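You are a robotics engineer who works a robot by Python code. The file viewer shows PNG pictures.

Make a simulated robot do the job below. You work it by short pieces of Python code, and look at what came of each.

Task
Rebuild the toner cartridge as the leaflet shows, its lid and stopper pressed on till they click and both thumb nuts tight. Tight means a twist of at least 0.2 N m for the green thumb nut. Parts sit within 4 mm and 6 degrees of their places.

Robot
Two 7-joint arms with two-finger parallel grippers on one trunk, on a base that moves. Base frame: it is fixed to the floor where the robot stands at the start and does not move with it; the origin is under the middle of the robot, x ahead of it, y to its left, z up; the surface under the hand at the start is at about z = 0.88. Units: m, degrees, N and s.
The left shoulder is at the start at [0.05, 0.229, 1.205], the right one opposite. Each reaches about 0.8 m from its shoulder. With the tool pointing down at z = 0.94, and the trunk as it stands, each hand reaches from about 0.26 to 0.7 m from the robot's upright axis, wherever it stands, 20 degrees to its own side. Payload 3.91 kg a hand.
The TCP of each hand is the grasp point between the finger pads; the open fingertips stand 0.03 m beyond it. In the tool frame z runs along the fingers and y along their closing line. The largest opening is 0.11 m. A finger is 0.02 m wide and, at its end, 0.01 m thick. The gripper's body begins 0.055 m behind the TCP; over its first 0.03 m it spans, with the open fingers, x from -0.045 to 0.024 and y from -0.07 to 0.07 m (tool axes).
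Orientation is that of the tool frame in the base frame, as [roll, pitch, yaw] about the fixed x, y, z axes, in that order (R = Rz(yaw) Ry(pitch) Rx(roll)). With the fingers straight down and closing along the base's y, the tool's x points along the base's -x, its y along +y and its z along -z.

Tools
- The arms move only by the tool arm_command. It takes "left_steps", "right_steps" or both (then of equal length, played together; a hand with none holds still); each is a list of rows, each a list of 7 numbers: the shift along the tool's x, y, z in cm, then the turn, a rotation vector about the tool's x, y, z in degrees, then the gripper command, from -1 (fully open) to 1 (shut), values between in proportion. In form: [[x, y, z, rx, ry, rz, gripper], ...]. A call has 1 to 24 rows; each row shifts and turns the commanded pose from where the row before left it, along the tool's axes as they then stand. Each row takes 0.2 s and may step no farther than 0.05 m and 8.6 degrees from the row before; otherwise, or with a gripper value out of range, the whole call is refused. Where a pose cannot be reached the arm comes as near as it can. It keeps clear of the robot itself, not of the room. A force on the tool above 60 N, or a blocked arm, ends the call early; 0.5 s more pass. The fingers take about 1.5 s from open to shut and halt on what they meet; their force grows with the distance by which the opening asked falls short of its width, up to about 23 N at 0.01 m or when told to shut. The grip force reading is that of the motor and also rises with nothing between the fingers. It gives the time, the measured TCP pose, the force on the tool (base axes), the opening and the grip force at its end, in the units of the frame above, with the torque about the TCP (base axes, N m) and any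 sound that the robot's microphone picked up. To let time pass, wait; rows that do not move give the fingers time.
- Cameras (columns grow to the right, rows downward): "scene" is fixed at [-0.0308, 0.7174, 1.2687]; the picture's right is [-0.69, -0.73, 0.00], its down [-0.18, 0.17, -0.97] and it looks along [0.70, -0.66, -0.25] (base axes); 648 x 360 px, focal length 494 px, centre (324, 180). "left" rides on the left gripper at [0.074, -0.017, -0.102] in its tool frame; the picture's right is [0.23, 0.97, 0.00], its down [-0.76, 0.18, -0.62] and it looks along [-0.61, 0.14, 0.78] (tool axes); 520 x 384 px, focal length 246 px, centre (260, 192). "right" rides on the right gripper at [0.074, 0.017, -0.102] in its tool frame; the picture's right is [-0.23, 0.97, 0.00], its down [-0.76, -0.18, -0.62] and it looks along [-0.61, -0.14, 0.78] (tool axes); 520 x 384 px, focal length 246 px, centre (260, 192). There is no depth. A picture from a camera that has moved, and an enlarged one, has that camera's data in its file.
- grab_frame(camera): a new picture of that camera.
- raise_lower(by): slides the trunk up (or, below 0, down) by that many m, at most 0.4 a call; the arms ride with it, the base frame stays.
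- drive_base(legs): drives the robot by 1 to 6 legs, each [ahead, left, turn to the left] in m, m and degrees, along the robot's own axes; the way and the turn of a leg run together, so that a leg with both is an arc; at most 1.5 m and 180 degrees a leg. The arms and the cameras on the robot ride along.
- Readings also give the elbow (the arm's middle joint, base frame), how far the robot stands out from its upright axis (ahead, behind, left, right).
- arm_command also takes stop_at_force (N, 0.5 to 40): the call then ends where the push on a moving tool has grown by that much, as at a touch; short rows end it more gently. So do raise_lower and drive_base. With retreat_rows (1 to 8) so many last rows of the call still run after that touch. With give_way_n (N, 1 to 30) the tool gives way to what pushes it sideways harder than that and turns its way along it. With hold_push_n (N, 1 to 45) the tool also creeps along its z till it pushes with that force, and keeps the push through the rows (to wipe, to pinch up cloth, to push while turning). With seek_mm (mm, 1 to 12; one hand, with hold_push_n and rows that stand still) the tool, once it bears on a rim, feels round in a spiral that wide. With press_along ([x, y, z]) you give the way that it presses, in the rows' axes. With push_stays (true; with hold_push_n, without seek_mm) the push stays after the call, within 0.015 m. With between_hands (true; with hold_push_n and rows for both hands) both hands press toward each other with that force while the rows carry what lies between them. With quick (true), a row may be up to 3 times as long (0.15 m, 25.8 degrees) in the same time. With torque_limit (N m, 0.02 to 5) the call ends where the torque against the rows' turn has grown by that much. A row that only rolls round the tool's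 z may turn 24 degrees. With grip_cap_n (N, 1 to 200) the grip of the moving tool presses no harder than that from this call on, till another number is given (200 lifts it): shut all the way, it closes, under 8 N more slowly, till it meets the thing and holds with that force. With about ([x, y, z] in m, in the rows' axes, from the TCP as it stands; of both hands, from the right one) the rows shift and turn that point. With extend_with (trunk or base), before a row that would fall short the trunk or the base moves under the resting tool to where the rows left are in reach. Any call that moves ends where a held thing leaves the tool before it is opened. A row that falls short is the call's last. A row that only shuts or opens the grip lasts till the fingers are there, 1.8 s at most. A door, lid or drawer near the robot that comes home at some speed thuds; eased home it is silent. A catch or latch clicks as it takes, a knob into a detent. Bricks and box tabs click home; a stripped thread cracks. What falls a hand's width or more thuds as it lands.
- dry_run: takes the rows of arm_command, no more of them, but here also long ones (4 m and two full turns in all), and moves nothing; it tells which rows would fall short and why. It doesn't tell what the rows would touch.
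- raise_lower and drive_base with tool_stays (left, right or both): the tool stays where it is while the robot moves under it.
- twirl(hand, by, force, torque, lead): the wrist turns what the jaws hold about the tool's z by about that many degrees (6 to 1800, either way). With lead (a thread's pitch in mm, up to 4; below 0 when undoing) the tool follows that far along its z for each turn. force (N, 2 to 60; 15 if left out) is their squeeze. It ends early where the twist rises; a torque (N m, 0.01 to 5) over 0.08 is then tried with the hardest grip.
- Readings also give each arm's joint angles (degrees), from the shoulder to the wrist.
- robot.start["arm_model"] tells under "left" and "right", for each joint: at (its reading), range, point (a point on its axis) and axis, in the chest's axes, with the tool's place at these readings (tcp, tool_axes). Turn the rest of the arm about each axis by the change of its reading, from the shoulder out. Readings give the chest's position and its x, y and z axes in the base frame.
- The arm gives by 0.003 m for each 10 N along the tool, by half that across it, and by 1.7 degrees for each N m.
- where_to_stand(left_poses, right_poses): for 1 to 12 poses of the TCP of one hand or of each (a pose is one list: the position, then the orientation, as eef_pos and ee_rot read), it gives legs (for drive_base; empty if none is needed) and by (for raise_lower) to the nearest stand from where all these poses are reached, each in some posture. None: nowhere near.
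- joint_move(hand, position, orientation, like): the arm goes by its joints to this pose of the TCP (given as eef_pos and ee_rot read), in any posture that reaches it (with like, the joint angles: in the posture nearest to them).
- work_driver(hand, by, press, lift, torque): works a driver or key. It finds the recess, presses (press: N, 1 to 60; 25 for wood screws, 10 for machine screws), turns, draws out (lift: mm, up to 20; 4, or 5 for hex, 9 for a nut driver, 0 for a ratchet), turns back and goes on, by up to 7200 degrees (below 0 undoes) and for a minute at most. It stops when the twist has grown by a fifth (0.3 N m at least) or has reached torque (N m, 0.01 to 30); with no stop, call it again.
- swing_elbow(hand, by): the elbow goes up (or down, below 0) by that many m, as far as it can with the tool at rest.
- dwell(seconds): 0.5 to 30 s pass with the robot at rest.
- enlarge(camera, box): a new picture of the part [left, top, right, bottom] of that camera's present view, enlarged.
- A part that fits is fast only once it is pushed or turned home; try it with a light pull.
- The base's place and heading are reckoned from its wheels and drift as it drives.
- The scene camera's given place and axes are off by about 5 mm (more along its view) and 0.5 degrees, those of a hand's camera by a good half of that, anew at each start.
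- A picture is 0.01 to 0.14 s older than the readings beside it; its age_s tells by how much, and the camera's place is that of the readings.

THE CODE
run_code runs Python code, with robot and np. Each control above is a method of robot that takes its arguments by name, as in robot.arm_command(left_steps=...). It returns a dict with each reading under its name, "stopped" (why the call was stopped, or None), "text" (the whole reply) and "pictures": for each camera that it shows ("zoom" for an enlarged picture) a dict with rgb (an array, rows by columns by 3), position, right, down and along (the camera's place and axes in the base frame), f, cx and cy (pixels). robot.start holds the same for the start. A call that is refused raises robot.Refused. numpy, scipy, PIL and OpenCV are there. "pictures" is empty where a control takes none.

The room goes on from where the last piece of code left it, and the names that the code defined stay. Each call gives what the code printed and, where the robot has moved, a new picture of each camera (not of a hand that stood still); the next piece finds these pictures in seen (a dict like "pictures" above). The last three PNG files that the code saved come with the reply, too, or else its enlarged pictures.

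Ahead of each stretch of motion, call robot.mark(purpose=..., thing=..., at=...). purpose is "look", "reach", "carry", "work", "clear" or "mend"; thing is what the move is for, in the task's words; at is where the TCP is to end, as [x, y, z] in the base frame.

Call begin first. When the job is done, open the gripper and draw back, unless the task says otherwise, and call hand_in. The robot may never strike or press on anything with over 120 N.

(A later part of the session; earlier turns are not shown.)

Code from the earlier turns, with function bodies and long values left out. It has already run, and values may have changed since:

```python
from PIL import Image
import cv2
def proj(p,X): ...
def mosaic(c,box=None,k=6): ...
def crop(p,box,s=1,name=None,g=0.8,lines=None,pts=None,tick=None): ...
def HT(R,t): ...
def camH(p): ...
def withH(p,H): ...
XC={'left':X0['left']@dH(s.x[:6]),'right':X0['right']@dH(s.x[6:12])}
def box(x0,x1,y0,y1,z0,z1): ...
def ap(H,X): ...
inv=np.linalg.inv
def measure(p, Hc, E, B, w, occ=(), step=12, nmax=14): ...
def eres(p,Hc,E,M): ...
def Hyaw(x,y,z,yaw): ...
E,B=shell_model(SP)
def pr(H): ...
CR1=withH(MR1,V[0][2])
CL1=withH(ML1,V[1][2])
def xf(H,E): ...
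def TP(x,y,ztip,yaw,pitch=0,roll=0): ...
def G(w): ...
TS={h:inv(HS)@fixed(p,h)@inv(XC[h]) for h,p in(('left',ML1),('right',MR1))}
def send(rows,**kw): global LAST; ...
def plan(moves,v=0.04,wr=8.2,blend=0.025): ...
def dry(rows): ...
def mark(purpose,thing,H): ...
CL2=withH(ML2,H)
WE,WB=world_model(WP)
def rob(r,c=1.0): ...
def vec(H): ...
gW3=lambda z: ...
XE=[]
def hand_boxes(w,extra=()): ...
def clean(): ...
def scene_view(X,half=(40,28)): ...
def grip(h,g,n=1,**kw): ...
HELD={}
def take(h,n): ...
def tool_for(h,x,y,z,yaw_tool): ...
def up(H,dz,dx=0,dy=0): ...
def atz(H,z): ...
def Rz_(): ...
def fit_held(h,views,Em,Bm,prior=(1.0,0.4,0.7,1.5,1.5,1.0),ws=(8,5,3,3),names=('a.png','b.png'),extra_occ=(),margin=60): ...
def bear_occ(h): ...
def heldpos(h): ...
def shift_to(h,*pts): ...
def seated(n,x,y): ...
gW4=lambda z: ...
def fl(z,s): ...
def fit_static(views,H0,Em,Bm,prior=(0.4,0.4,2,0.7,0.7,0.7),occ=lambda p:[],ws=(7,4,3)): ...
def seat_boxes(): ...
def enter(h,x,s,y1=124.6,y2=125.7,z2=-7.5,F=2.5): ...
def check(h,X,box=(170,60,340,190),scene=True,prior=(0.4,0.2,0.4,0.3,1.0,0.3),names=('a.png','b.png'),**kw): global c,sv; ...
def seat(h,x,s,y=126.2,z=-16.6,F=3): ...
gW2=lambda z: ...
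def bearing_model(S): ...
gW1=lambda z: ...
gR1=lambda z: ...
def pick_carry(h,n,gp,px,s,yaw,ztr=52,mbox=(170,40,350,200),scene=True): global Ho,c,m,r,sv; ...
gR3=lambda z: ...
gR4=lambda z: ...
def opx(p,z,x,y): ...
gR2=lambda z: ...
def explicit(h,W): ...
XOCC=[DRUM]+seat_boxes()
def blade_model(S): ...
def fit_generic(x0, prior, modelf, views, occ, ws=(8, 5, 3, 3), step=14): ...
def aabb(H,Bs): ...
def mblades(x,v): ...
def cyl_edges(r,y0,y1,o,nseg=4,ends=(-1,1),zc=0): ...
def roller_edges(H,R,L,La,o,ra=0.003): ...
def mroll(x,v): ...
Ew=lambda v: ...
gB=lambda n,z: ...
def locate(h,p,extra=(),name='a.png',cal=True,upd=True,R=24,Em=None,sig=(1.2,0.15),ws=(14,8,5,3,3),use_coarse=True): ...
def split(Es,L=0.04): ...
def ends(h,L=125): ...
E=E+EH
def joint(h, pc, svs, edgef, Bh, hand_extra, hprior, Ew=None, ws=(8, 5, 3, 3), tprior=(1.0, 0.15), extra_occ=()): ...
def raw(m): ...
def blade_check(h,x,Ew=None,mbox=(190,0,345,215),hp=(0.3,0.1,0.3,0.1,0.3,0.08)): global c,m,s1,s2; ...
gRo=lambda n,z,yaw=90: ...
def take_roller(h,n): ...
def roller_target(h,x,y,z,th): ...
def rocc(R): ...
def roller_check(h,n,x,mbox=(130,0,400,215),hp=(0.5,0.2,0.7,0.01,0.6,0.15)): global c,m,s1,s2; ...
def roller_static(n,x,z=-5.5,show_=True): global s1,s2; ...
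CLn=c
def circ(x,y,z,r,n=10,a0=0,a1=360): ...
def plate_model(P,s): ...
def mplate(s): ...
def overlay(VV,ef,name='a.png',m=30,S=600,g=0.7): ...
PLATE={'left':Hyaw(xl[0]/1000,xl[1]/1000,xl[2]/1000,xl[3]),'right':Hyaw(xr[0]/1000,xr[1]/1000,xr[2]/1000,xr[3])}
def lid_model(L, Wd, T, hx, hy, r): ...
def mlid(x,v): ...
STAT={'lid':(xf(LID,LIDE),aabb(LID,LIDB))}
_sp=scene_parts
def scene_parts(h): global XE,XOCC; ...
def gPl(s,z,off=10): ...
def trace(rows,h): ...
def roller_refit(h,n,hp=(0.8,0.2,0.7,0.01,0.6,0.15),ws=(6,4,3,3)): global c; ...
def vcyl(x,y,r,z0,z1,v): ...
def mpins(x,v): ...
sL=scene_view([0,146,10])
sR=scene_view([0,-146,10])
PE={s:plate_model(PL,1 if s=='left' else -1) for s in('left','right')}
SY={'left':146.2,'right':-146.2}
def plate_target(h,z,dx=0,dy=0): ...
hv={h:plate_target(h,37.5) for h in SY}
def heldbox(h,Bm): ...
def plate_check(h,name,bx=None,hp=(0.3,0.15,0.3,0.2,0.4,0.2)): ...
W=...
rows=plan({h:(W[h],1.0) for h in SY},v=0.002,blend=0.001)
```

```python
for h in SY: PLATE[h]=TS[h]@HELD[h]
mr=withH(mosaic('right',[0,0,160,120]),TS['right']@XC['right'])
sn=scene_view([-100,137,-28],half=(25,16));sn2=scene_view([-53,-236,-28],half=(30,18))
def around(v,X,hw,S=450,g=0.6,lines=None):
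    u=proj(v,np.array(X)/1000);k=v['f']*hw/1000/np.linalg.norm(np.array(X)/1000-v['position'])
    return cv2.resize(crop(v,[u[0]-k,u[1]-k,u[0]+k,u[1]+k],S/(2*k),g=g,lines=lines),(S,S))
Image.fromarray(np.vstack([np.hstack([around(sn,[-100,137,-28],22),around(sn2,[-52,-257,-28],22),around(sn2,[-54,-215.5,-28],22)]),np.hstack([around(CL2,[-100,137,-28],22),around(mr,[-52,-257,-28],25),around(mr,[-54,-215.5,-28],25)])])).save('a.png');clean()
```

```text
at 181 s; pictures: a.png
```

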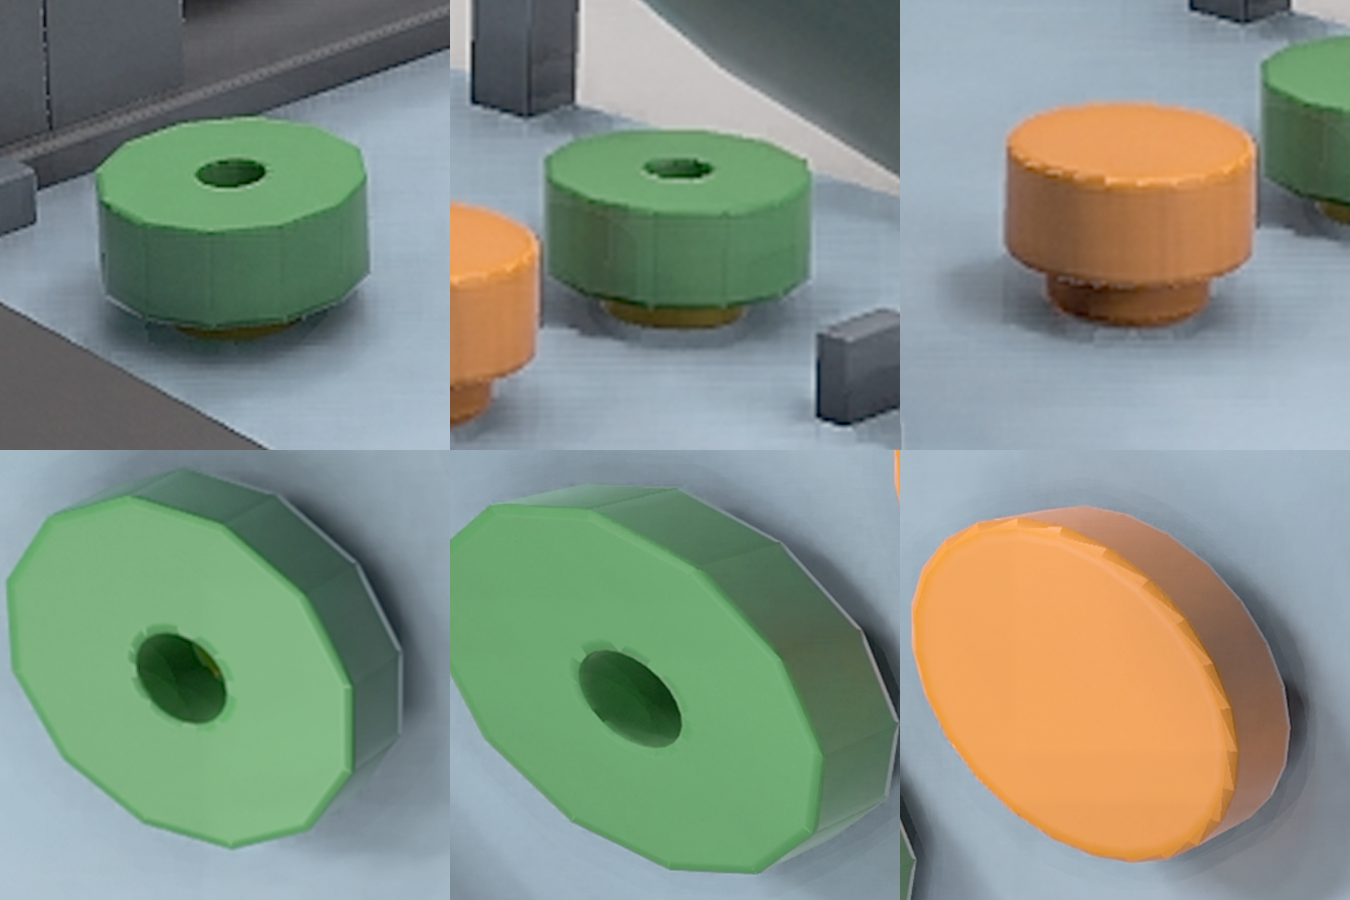

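```python
def poly(R,z,n=12,a0=0):
    an=np.radians(a0+np.arange(n+1)*360/n);P=[np.array([R*np.cos(a),R*np.sin(a),z])/1000 for a in an];return list(zip(P,P[1:]))
def ringsel(Es,o,near):
    # keep the edges on the side of the ring facing (near) or facing away from the camera; o: camera in the model frame
    out=[]
    for a,b in Es:
        mid=(a+b)[:2]/2;n=mid/np.linalg.norm(mid);out.append((a,b) if (((o[:2]-mid)@n>0)==near) else (a*0+[0,0,-0.005],a*0+[0,0.00001,-0.005]))
    return out
def nut_edges(H,o,R=13.4,hh=10,rh=3.3,rc=7,hc=4,o0=None):
    ol=ap(inv(H),o);vv={'position':ol}
    e=poly(R,0)+poly(R,-hh)+circ(0,0,0,rh,8)+circ(0,0,-hh-hc,rc,12)+vcyl(0,0,rc,-hh-hc,-hh,vv)+[(a,a-[0,0,hh/1000]) for a,b in poly(R,0)]
    return xf(H,e)
def prism_boxes(R,z0,z1):
    R=R*0.955;return [box(-R*np.cos(a),R*np.cos(a),-R*np.sin(a),R*np.sin(a),z0,z1) for a in np.radians([10,22,34,45,56,68,80])]
def mnut(x,v):
    H=Hyaw(x[0]/1000,x[1]/1000,x[2]/1000,x[3]);T=Hyaw(x[0]/1000,x[1]/1000,x[2]/1000,0)
    return nut_edges(H,v['position'],*x[4:9]),aabb(T,prism_boxes(x[4]-.2,-x[5]+.2,-.2)+prism_boxes(x[7],-x[5]-x[8]+.2,-x[5]))
def best_angle(x,VV):
    sc=[]
    for a in np.arange(0,30,2.):
        xx=np.array(x,float);xx[3]=a;s=0
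        for v in VV:
            Em,Bm=mnut(xx,v);M=measure(v,camH(v),Em[:12],Bm,6,[],step=5)
            if len(M): s+=np.sum(np.exp(-eres(v,camH(v),Em[:12],M)**2/8))
        sc.append(s)
    print(np.round(sc));return 2.*np.argmax(sc)
NX={}
for h,x0,VV in(('left',[-100,137,-22,0,13.4,10,3.3,7,4],[sn,CL2,CL1,CLn]),('right',[-51.9,-256.9,-22,0,13.4,10,3.3,7,4],[sn2,mr,CR1])):
    x0[3]=best_angle(x0,VV)
    x=fit_generic(x0,[2,2,1,5,1,1,.5,1,1],mnut,[(v,None) for v in VV],B+WB,ws=(12,8,5,3,3),step=4);NX[h]=x
    overlay(VV,lambda v:mnut(x,v)[0],name='a.png' if h=='left' else 'b.png',S=480,m=12)
clean()
```

```text
[65. 57. 59. 61. 60. 61. 55. 50. 54. 57. 60. 61. 58. 57. 59.]
[-101.45  137.02  -22.03    3.46   13.1     9.76    3.26    7.03    2.96] 
 sd [0.02 0.02 0.05 0.36 0.02 0.09 0.03 0.43 0.35] [(94, 85), (139, 112), (81, 64), (196, 124)]
[86. 85. 91. 93. 93. 89. 92. 89. 91. 88. 88. 90. 89. 88. 88.]
[ -51.53 -256.91  -22.39   -0.07   13.07   10.01    3.32   11.4     1.9 ] 
 sd [0.01 0.09 0.11 0.14 0.01 0.05 0.03 0.11 0.18] [(79, 64), (348, 314), (122, 73)]
at 181 s; pictures: a.png, b.png
```

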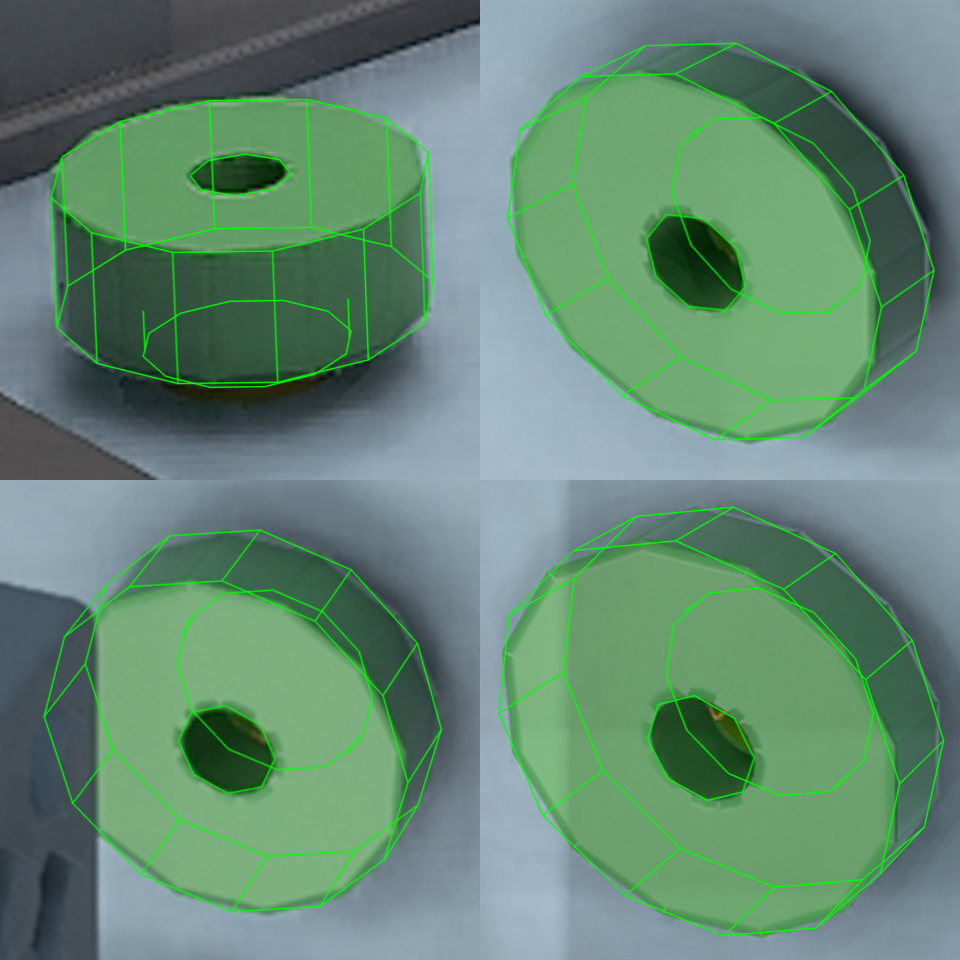

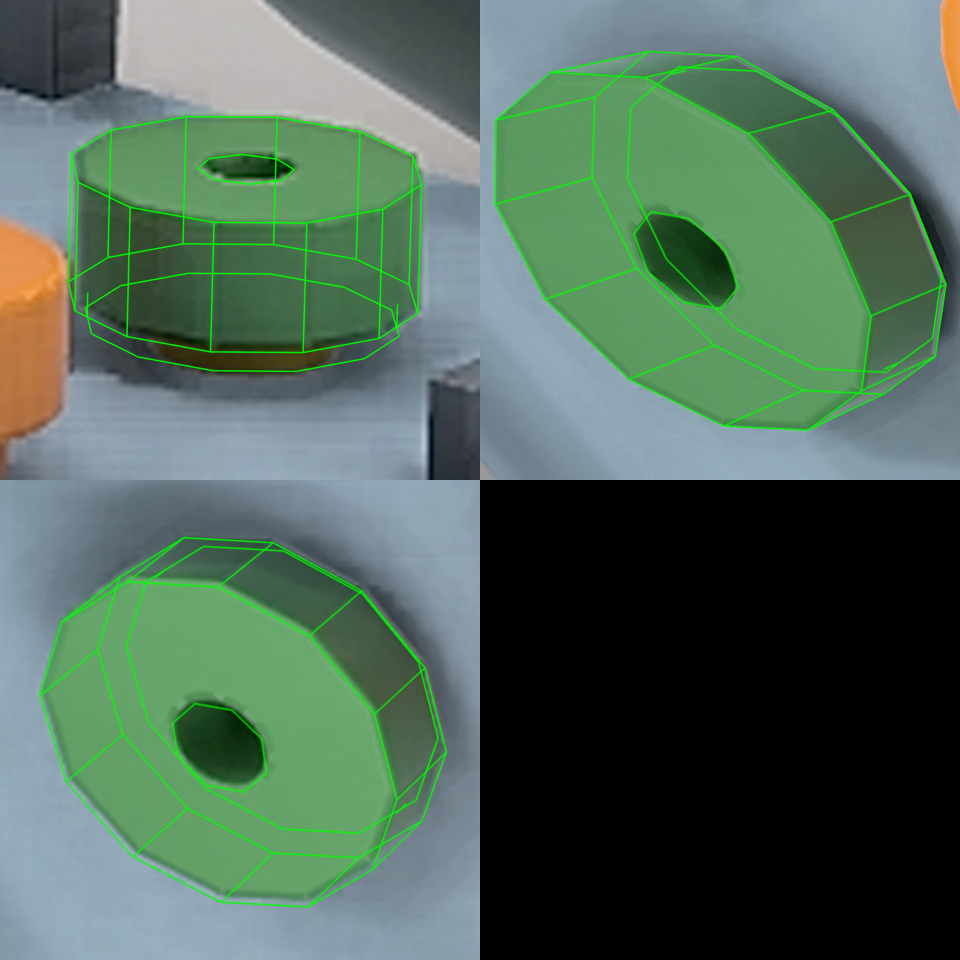

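```python
VV=[sn,CL2,CL1,CLn]
for a in(13,20):
    x=fit_generic([-101.45,137,-22.1,a,13.07,10,3.3,7,4],[1,1,.5,5,.1,.1,.1,.01,.01],mnut,[(v,None) for v in VV],B+WB,ws=(8,5,3,3),step=4)
NX['left']=x;NX['right'][7:9]=[7,4]
overlay(VV,lambda v:mnut(x,v)[0],name='a.png',S=480,m=12)
def stop_edges(H,o,R=12,hh=11,rs=8,hs=6,ch=0.6):
    ol=ap(inv(H),o);vv={'position':ol}
    e=circ(0,0,-ch*0.3,R-ch*0.3,16)+circ(0,0,-hh+ch*0.3,R-ch*0.3,16)+vcyl(0,0,R,-hh,0,vv)+vcyl(0,0,rs,-hh-hs,-hh,vv)+circ(0,0,-hh-hs+0.3,rs-0.3,12)
    return xf(H,e)
def mstop(x,v):
    T=Hyaw(x[0]/1000,x[1]/1000,x[2]/1000,0)
    return stop_edges(T,v['position'],*x[3:7]),aabb(T,prism_boxes(x[3]-.2,-x[4]+.3,-.3)+prism_boxes(x[5]-.2,-x[4]-x[6]+.4,-x[4]))
VS=[sn2,mr,CR1]
xs=fit_generic([-54,-215.5,-19.3,12,11,8,6],[2,2,1,1,1,.5,.7],mstop,[(v,None) for v in VS],B+WB,ws=(8,5,3,3),step=4)
overlay(VS,lambda v:mstop(xs,v)[0],name='b.png',S=480,m=12);clean()
```

```text
[-101.51  137.05  -22.08   14.21   13.03    9.79    3.29    7.      4.  ] 
 sd [0.02 0.02 0.04 0.16 0.01 0.07 0.03 0.01 0.01] [(106, 93), (167, 144), (88, 72), (248, 200)]
[-101.51  137.04  -22.06   14.17   13.02    9.8     3.29    7.      4.  ] 
 sd [0.02 0.02 0.04 0.16 0.01 0.07 0.03 0.01 0.01] [(108, 91), (163, 140), (97, 75), (231, 196)]
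[ -53.52 -215.53  -19.67   12.11   10.45    9.04    6.79] 
 sd [0.02 0.08 0.13 0.02 0.08 0.16 0.33] [(64, 51), (218, 185), (68, 47)]
at 181 s; pictures: a.png, b.png
```

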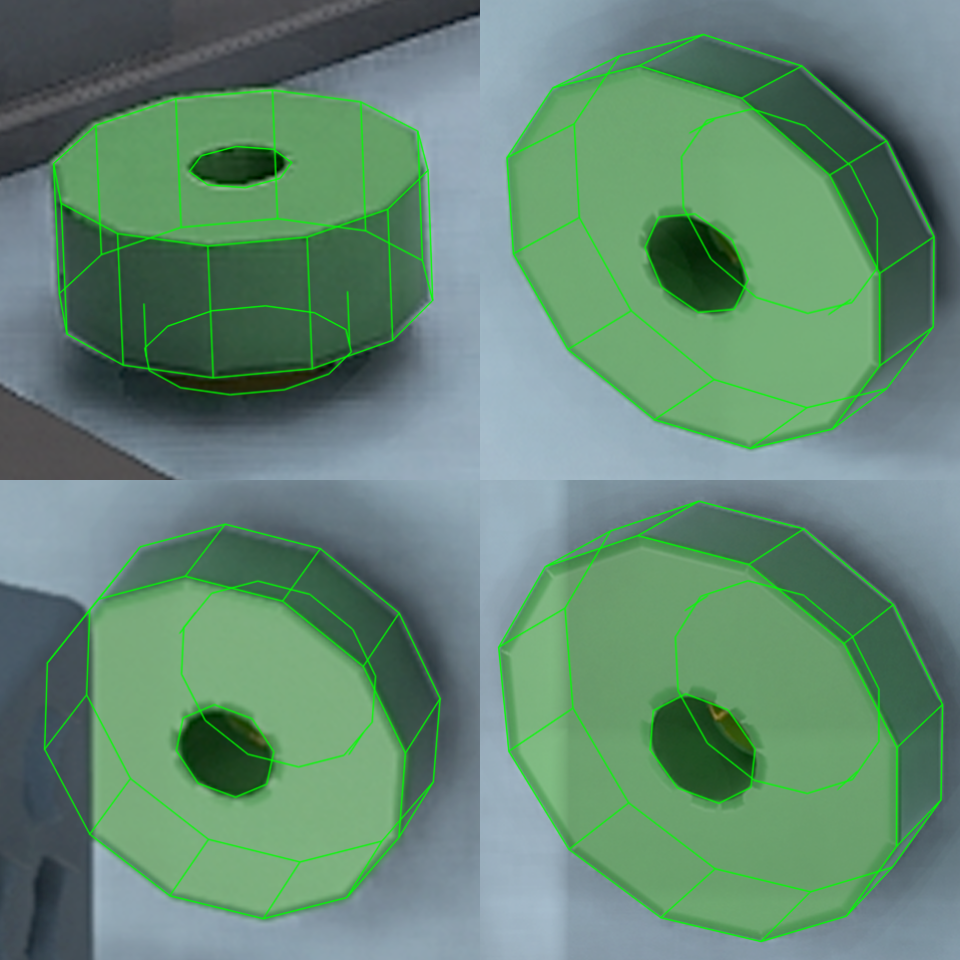

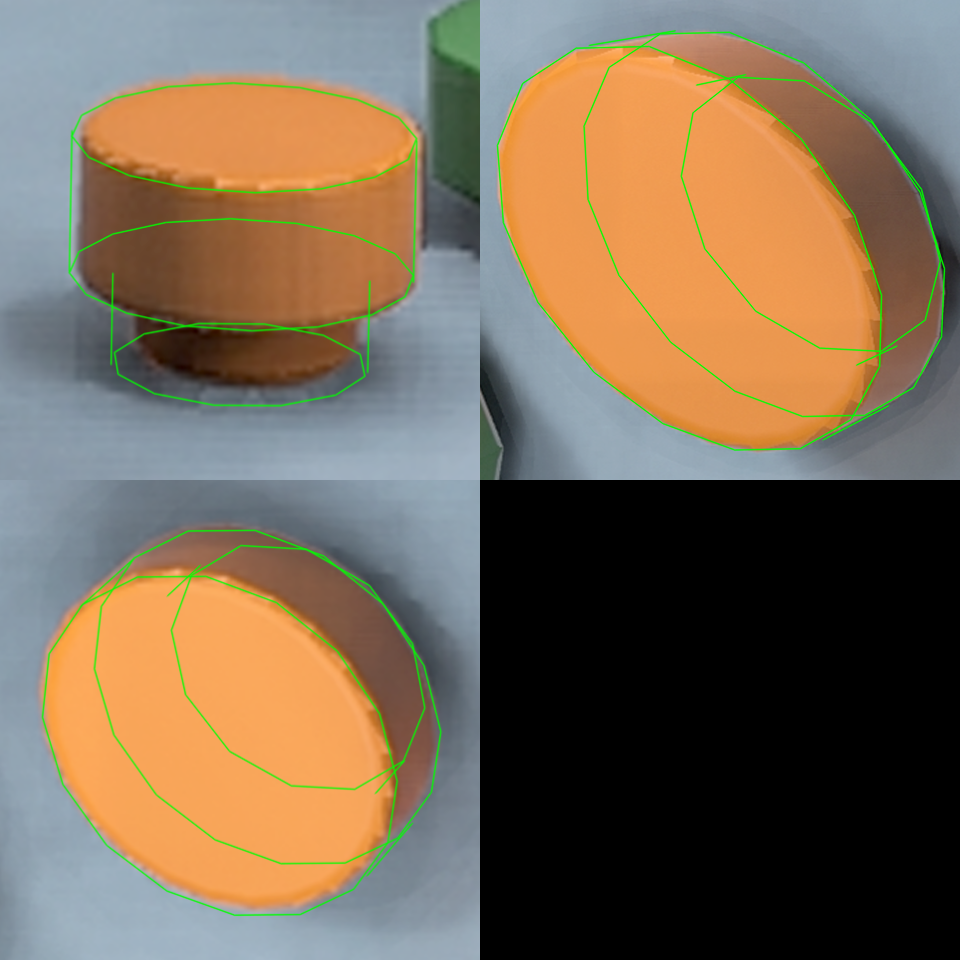

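```python
NP=[13.04,9.9,3.3,7,4]
NUT={'left':Hyaw(-0.1015,0.13705,-0.0221,14.2),'right':Hyaw(-0.0519,-0.2569,-0.0221,0)}
STOP=Hyaw(-0.054,-0.2156,-0.0191,0)
NUTB=prism_boxes(12.85,-9.7,-.2)+prism_boxes(7,-13.7,-9.9);STOPB=prism_boxes(11.8,-10.7,-.3)+prism_boxes(7.8,-16.6,-11)
for h in SY:
    Ho=PLATE[h];PLATE[h]=Hyaw(Ho[0,3],Ho[1,3],0.016,np.degrees(np.arctan2(Ho[1,0],Ho[0,0])));STAT['plate'+h]=(xf(PLATE[h],PE[h][0]),aabb(PLATE[h],PE[h][1]))
def flat(H): return HT(np.eye(3),H[:3,3])
def scene_parts(h):
    global XE,XOCC
    _sp(h);o=(TS[h]@XC[h])[:3,3]
    for e,b in STAT.values(): XE+=e;XOCC+=b
    for H in NUT.values(): XE+=nut_edges(H,o,*NP);XOCC+=aabb(flat(H),NUTB)
    if STOP is not None: XE+=stop_edges(STOP,o);XOCC+=aabb(flat(STOP),STOPB)
NY={'left':179.2,'right':135.}
gN=lambda h,z:TP(NUT[h][0,3]*1000,NUT[h][1,3]*1000,z,NY[h])
mark('clear','end plates',TS['left'])
r=send({h:[[0,0,0,0,0,0,G(45)]] for h in SY})
for h in SY: HELD[h]=None
hn={h:gN(h,-13) for h in SY}
rows=plan({h:([atz(TS[h],44),atz(hn[h],42),hn[h]],lambda u,H:G(45) if u<0.3 else G(33)) for h in SY},v=0.035,blend=0.018)
trace(rows,'left');trace(rows,'right');dry(rows);clean()
```

```text
t 182.2 stopped None
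  left read [ 11.9  137.38   9.9  180.14  -0.09   0.38] est [ 11.53 138.47   9.31 180.29  -0.35   0.21] F [0.3, -0.4, -0.5] T [-0.02, 0.02, 0.0] w 0.0448 gf 0.0 q [84.4, 19.8, -89.9, 66.1, 85.6, -85.9, 45.2]
  right read [  12.12 -136.68    8.87  180.64    0.31    0.68] est [  12.26 -137.82    9.36  180.74    0.62    0.48] F [0.4, 0.0, 0.3] T [-0.02, -0.04, -0.03] w 0.0452 gf 0.1 q [84.3, 27.6, -89.8, 71.5, -94.6, 85.9, -135.5]
  ["left joints allow a turn about the tool's z of: [210.0, -130.0]", "right joints allow a turn about the tool's z of: [310.0, -30.0]"]
[ 11.53 138.47  20.46 180.29  -0.35   0.21]  0.18
[  5.82 138.4   40.89 180.24  -0.33   0.2 ]  0.18
[-18.22 138.1   43.47 180.01  -0.26   0.16]  0.4
[-42.77 137.79  43.04 179.77  -0.18   0.11]  0.4
[-67.31 137.48  42.6  179.53  -0.11   0.06]  0.4
[-91.71 137.17  40.93 179.29  -0.03   0.02]  0.4
[-101.5   137.05   20.45  179.2     0.      0.  ]  0.4
[-101.5   137.05   -1.85  179.2     0.      0.  ]  0.4
[-101.5   137.05  -13.    179.2     0.      0.  ]  0.4
[  12.26 -137.82   26.55  180.74    0.62    0.48]  0.18
[   4.56 -152.1    43.71  175.25    0.52    0.45]  0.18
[  -6.33 -172.3    43.42  167.5     0.4     0.39]  0.4
[ -17.22 -192.5    43.08  159.75    0.29    0.32]  0.4
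[ -28.09 -212.68   42.74  151.99    0.18    0.23]  0.4
[ -38.96 -232.86   42.4   144.24    0.09    0.13]  0.4
[ -49.82 -253.04   37.42  136.48    0.01    0.02]  0.4
[ -51.9  -256.9     4.19  135.      0.      0.  ]  0.4
[ -51.9 -256.9  -13.   135.     0.     0. ]  0.4
9 rows: every row is in reach
at 182 s; pictures: scene, right, left
```

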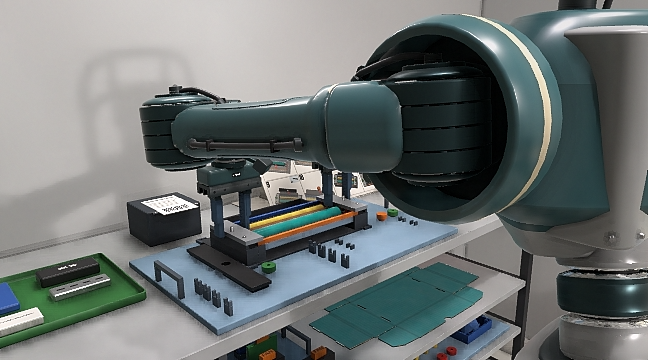

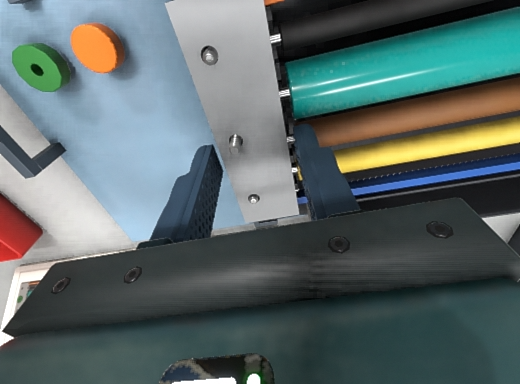

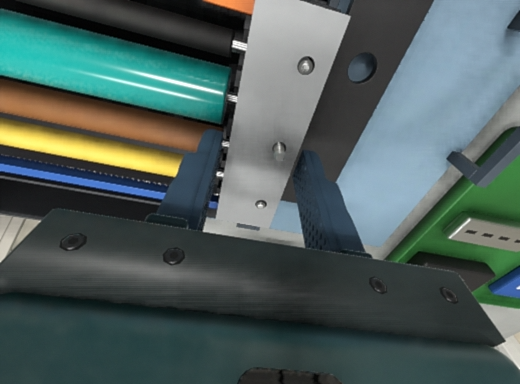

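```python
mark('reach','green thumb nuts',hn['left']);r=send(rows)
scene_parts('right');m=mosaic('right',[130,0,470,215]);c=locate('right',m,name='a.png')
scene_parts('left');m=mosaic('left',[60,0,400,215]);c=locate('left',m,name='b.png')
from scipy.ndimage import map_coordinates
for nm,v,y in(('L',sL,146.2),('R',sR,-146.2)):
    zs=np.arange(12,25,0.05);d=v['position'][:2]*1000-[0,y];d/=np.linalg.norm(d);t=np.array([-d[1],d[0]]);prof=0
    for a in np.radians([-30,-15,0,15,30]):
        q=np.array([0,y])+2.9*(np.cos(a)*d+np.sin(a)*t);uv=proj(v,np.c_[np.tile(q,(len(zs),1)),zs]/1000)-0.5
        prof=prof+map_coordinates(v['rgb'].mean(2),[uv[:,1],uv[:,0]],order=1)
    prof-=np.polyval(np.polyfit(zs,prof,3),zs);ps=np.arange(0.8,2.6,0.01);pw=[abs(np.sum(prof*np.exp(2j*np.pi*zs/p))) for p in ps];print(nm,'pitch',ps[np.argmax(pw)])
```

```text
t 184.5 stopped None
  left read [-101.25  137.81  -13.56  179.14    0.11    0.38] est [-101.5   137.05  -13.    179.2     0.      0.  ] F [0.6, -0.2, 0.2] T [0.04, 0.03, 0.0] w 0.0331 gf 0.0 q [82.1, 32.9, -92.8, 98.7, 82.1, -83.9, 64.3]
  right read [ -52.55 -256.23  -14.48  135.04   -0.17   -0.11] est [ -51.9 -256.9  -13.   135.     0.     0. ] F [-0.5, -0.3, 0.1] T [0.02, -0.01, 0.01] w 0.0331 gf 0.1 q [82.7, 51.1, -92.8, 91.0, -94.7, 81.6, -93.5]
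  ["left joints allow a turn about the tool's z of: [230.0, -110.0]", "right joints allow a turn about the tool's z of: [260.0, -70.0]"]
locate right n 169 inl 145 med 0.68 coarse 3.01 
  vision [ -52.85 -256.42  -15.31  135.04   -0.19   -0.18] 
  pred   [ -51.9 -256.9  -13.   135.     0.     0. ] 
  read   [ -52.38 -256.39  -14.7   135.17   -0.09   -0.15] sd [0.07 0.06 0.11 0.09 0.12 0.04]
locate left n 219 inl 175 med 0.45 coarse 3.02 
  vision [-102.22  138.19  -14.57  179.1    -0.33    0.19] 
  pred   [-101.5   137.05  -13.    179.2     0.      0.  ] 
  read   [-101.56  138.05  -14.09  179.13    0.13    0.36] sd [0.06 0.05 0.05 0.04 0.09 0.02]
L pitch 1.0000000000000002
R pitch 1.0000000000000002
at 184 s; pictures: scene, right, left, a.png, b.png
```

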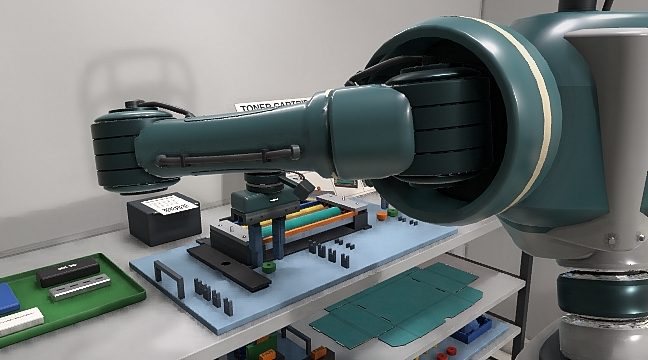

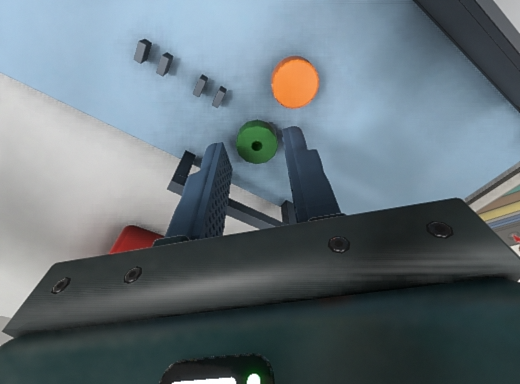

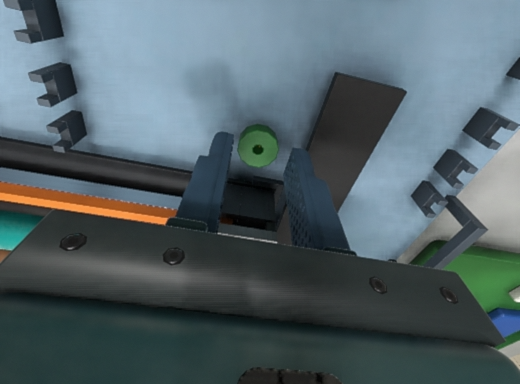

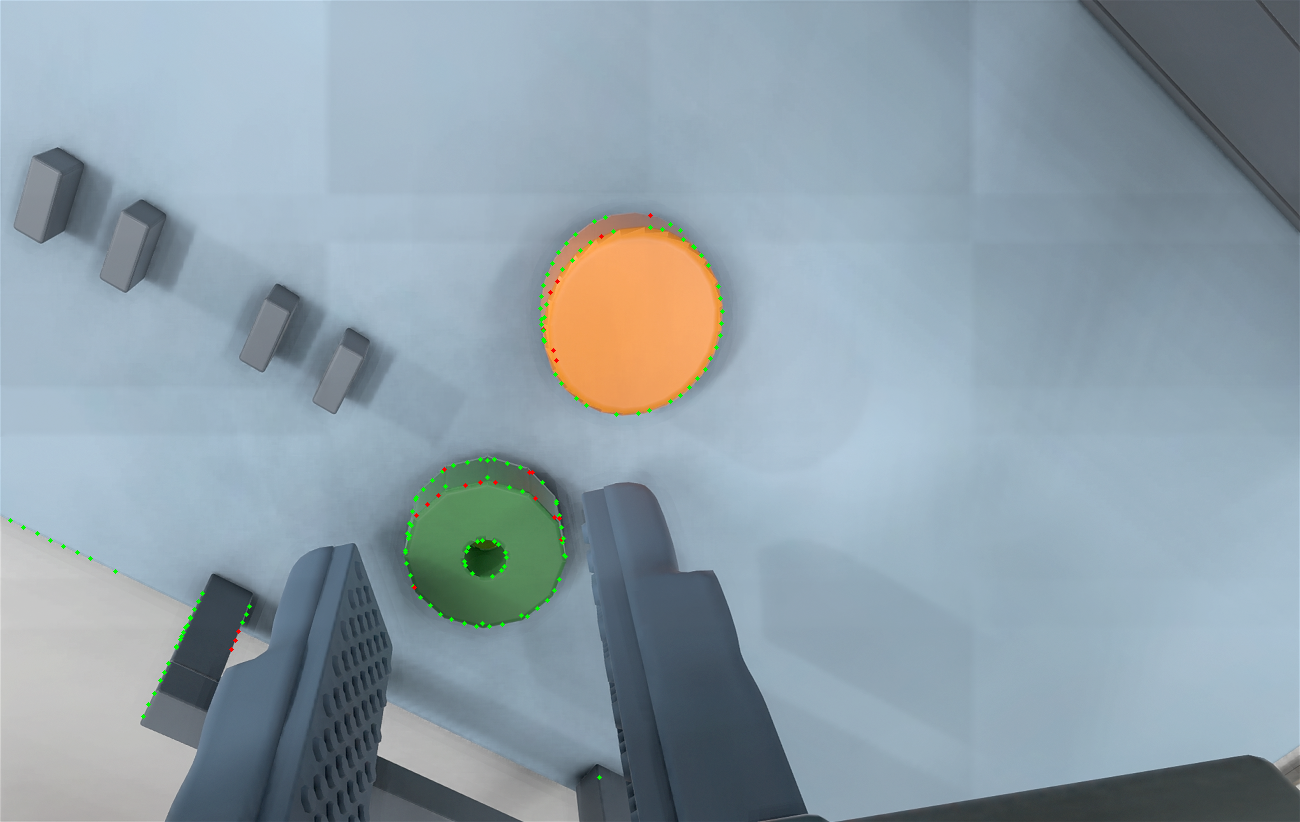

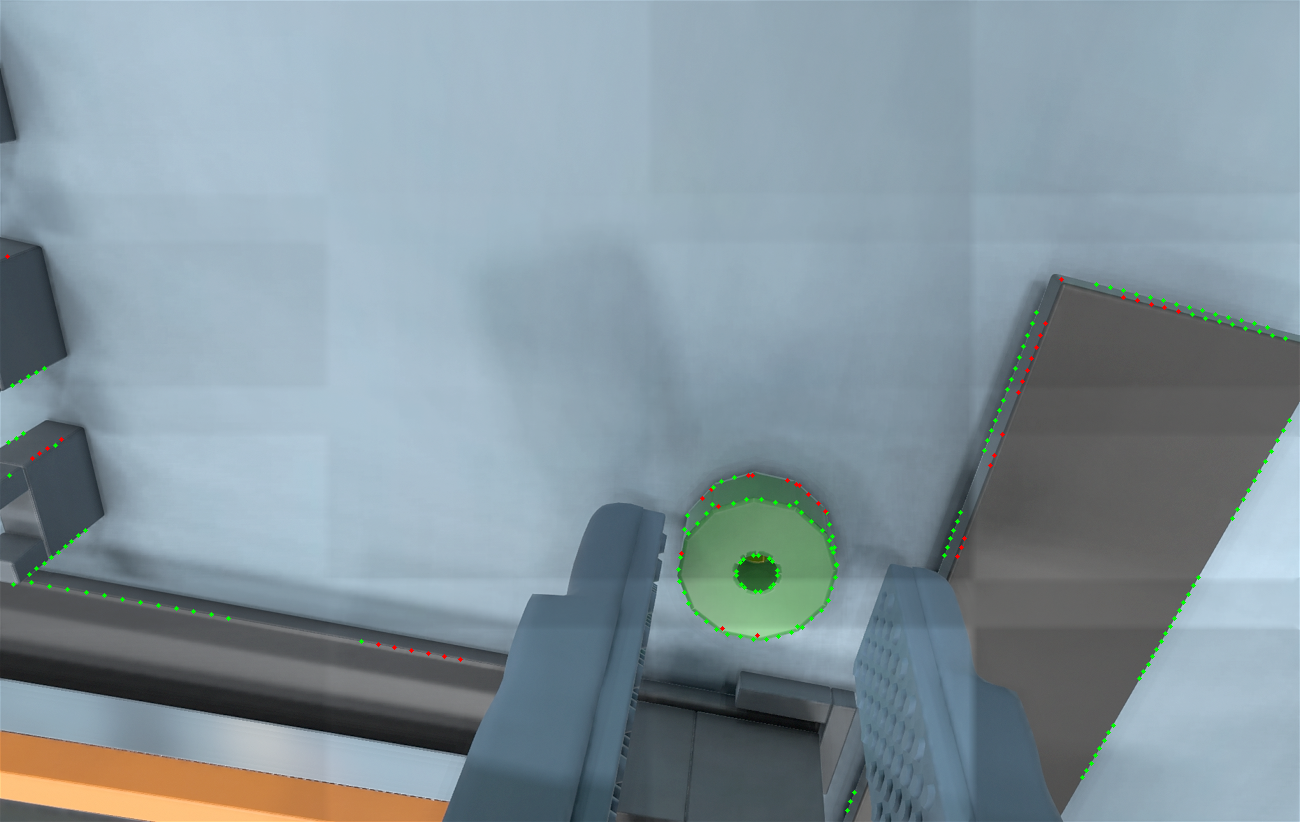

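```python
gn={h:gN(h,-31.3) for h in SY};mark('reach','green thumb nuts',gn['left'])
rows=plan({h:([atz(gn[h],-19),gn[h]],G(33)) for h in SY},v=0.005,blend=0.003)
r=send(rows,stop_at_force=4.5)
scene_parts('right');m=mosaic('right',[130,0,470,215]);c=locate('right',m,name='a.png')
scene_parts('left');m=mosaic('left',[60,0,400,215]);c=locate('left',m,name='b.png')
for h in SY: print(h,'nut in tool',pr(inv(TS[h])@NUT[h]))
```

```text
t 185.8 stopped None
  left read [-100.13  135.97  -29.56  179.14    0.41   -0.02] est [-101.5   137.05  -31.3   179.2     0.      0.  ] F [-0.4, 0.2, -0.2] T [0.01, -0.02, -0.02] w 0.0331 gf 0.1 q [80.3, 32.3, -93.3, 97.4, 81.0, -82.4, 63.7]
  right read [ -50.82 -257.9   -29.18  135.04   -0.17   -0.11] est [ -51.9 -256.9  -31.3  135.     0.     0. ] F [-1.4, 0.3, 0.7] T [0.0, -0.01, -0.02] w 0.0331 gf 0.0 q [81.3, 50.7, -93.2, 89.9, -95.5, 80.0, -94.1]
  ["left joints allow a turn about the tool's z of: [230.0, -110.0]", "right joints allow a turn about the tool's z of: [260.0, -70.0]"]
locate right n 153 inl 118 med 0.66 coarse 3.12 
  vision [ -51.21 -258.08  -29.22  135.09   -0.12   -0.09] 
  pred   [ -51.9 -256.9  -31.3  135.     0.     0. ] 
  read   [ -50.69 -257.2   -29.19  135.17   -0.09   -0.1 ] sd [0.05 0.04 0.1  0.09 0.11 0.04]
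locate left n 172 inl 136 med 0.44 coarse 3.13 
  vision [-101.17  136.66  -30.93  179.15    0.06   -0.2 ] 
  pred   [-101.5   137.05  -31.3   179.2     0.      0.  ] 
  read   [-100.52  136.55  -30.87  179.15    0.47   -0.01] sd [0.05 0.04 0.06 0.04 0.1  0.03]
left nut in tool [   0.36    0.37   21.17 -179.99    0.2   164.95]
right nut in tool [  1.33   0.36  22.88 179.85  -0.02 135.09]
at 186 s; pictures: scene, right, left, a.png, b.png
```

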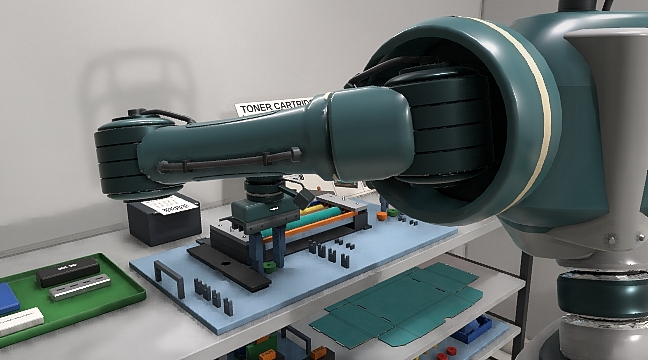

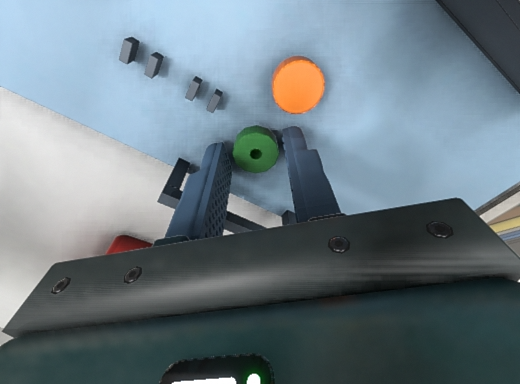

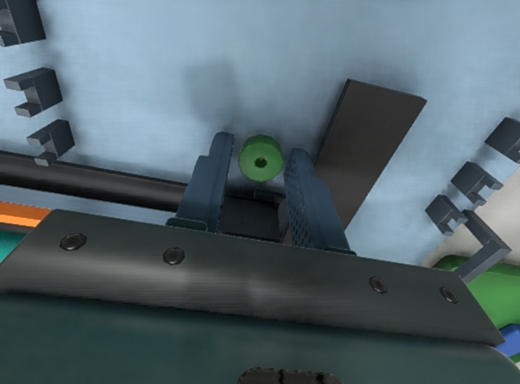

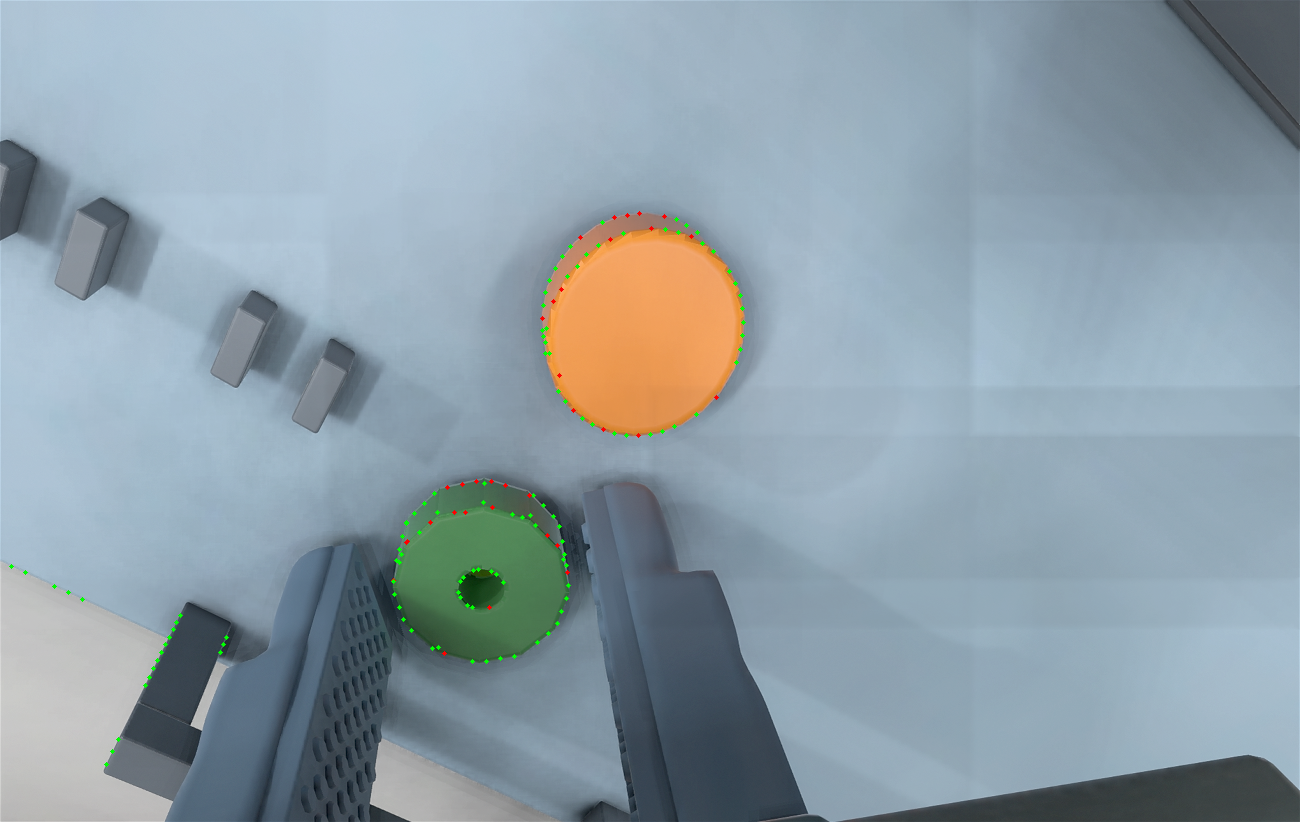

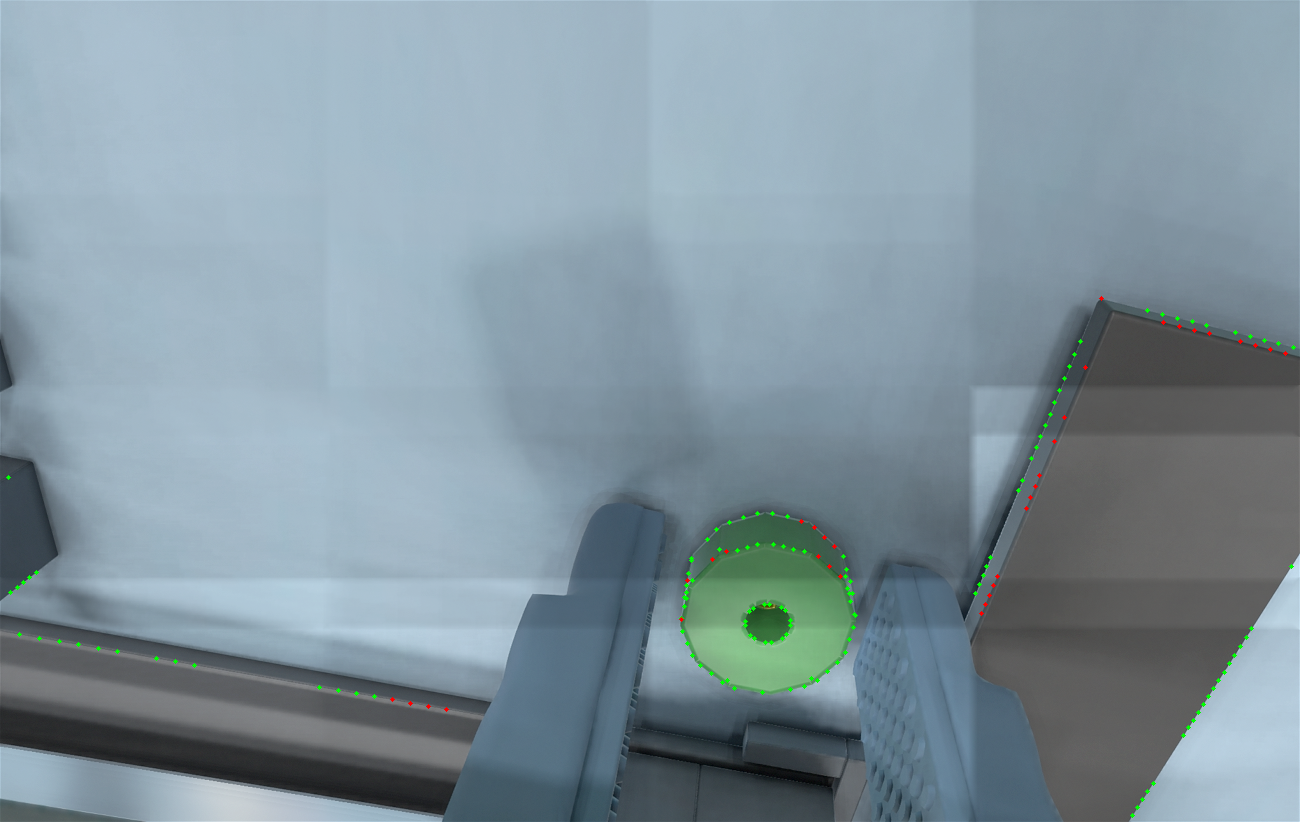

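```python
rows={'left':[[0.02,0,0,0,0,0,G(29)],[0,0,0,0,0,0,G(29)]],'right':[[0.125,0.02,0.17,0,0,0,G(29)],[0,0,0,0,0,0,G(29)]]}
for h in rows: rows[h].append([0,0,0,0,0,0,1.0])
r=send(rows)
NUT0=dict(NUT);NUT={}
def nut_ef(Ho,p): return nut_edges(Ho,p['position'],*NP)
for h,bx,nm in(('left',[215,110,305,195],'b.png'),('right',[215,110,305,195],'a.png')):
    Hb=inv(TS[h])@NUT0[h];Hb[1,3]=0;HELD[h]=Hb
    m=mosaic(h,bx);clean();v=withH(m,TS[h]@XC[h])
    fit_held(h,[v],nut_edges(np.eye(4),ap(inv(Hb),XC[h][:3,3]),*NP),NUTB,prior=(1,0.3,0.7,0.3,0.3,2),ws=(10,6,4,3),names=(nm,))
    print(pr(HELD[h]))
```

```text
t 186.8 stopped None
  left read [-100.13  135.87  -29.66  179.14    0.41   -0.02] est [-101.37  136.66  -30.93  179.15    0.06   -0.2 ] F [-0.5, 0.3, -0.3] T [-0.02, -0.06, 0.02] w 0.025 gf 23.3 q [80.3, 32.3, -93.3, 97.4, 81.0, -82.4, 63.7]
  right read [ -52.34 -256.93  -30.28  135.04   -0.17   -0.11] est [ -51.95 -257.05  -30.92  135.09   -0.12   -0.09] F [0.1, -0.3, -0.1] T [0.0, 0.02, -0.02] w 0.0251 gf 23.6 q [81.1, 50.7, -93.3, 90.0, -95.7, 79.7, -93.9]
  ["left joints allow a turn about the tool's z of: [230.0, -110.0]", "right joints allow a turn about the tool's z of: [260.0, -70.0]"]
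held dv [ 0.1   0.1  -0.    0.31 -0.5  -0.45] sd [0.09 0.03 0.17 0.21 0.21 0.28] n [(136, 117)] 
  in shell frame [-101.6   136.78  -22.1    -0.43   -0.4    14.65]
[  0.26   0.1   21.16 179.58   0.61 164.5 ]
held dv [ 0.44 -0.1  -0.78  0.01 -0.16  0.24] sd [0.1  0.04 0.18 0.21 0.21 0.22] n [(131, 97)] 
  in shell frame [ -52.39 -256.78  -21.32   -0.12   -0.11   -0.24]
[  0.52  -0.1   20.4  179.73   0.08 135.33]
at 187 s; pictures: scene, right, left, b.png, a.png
```

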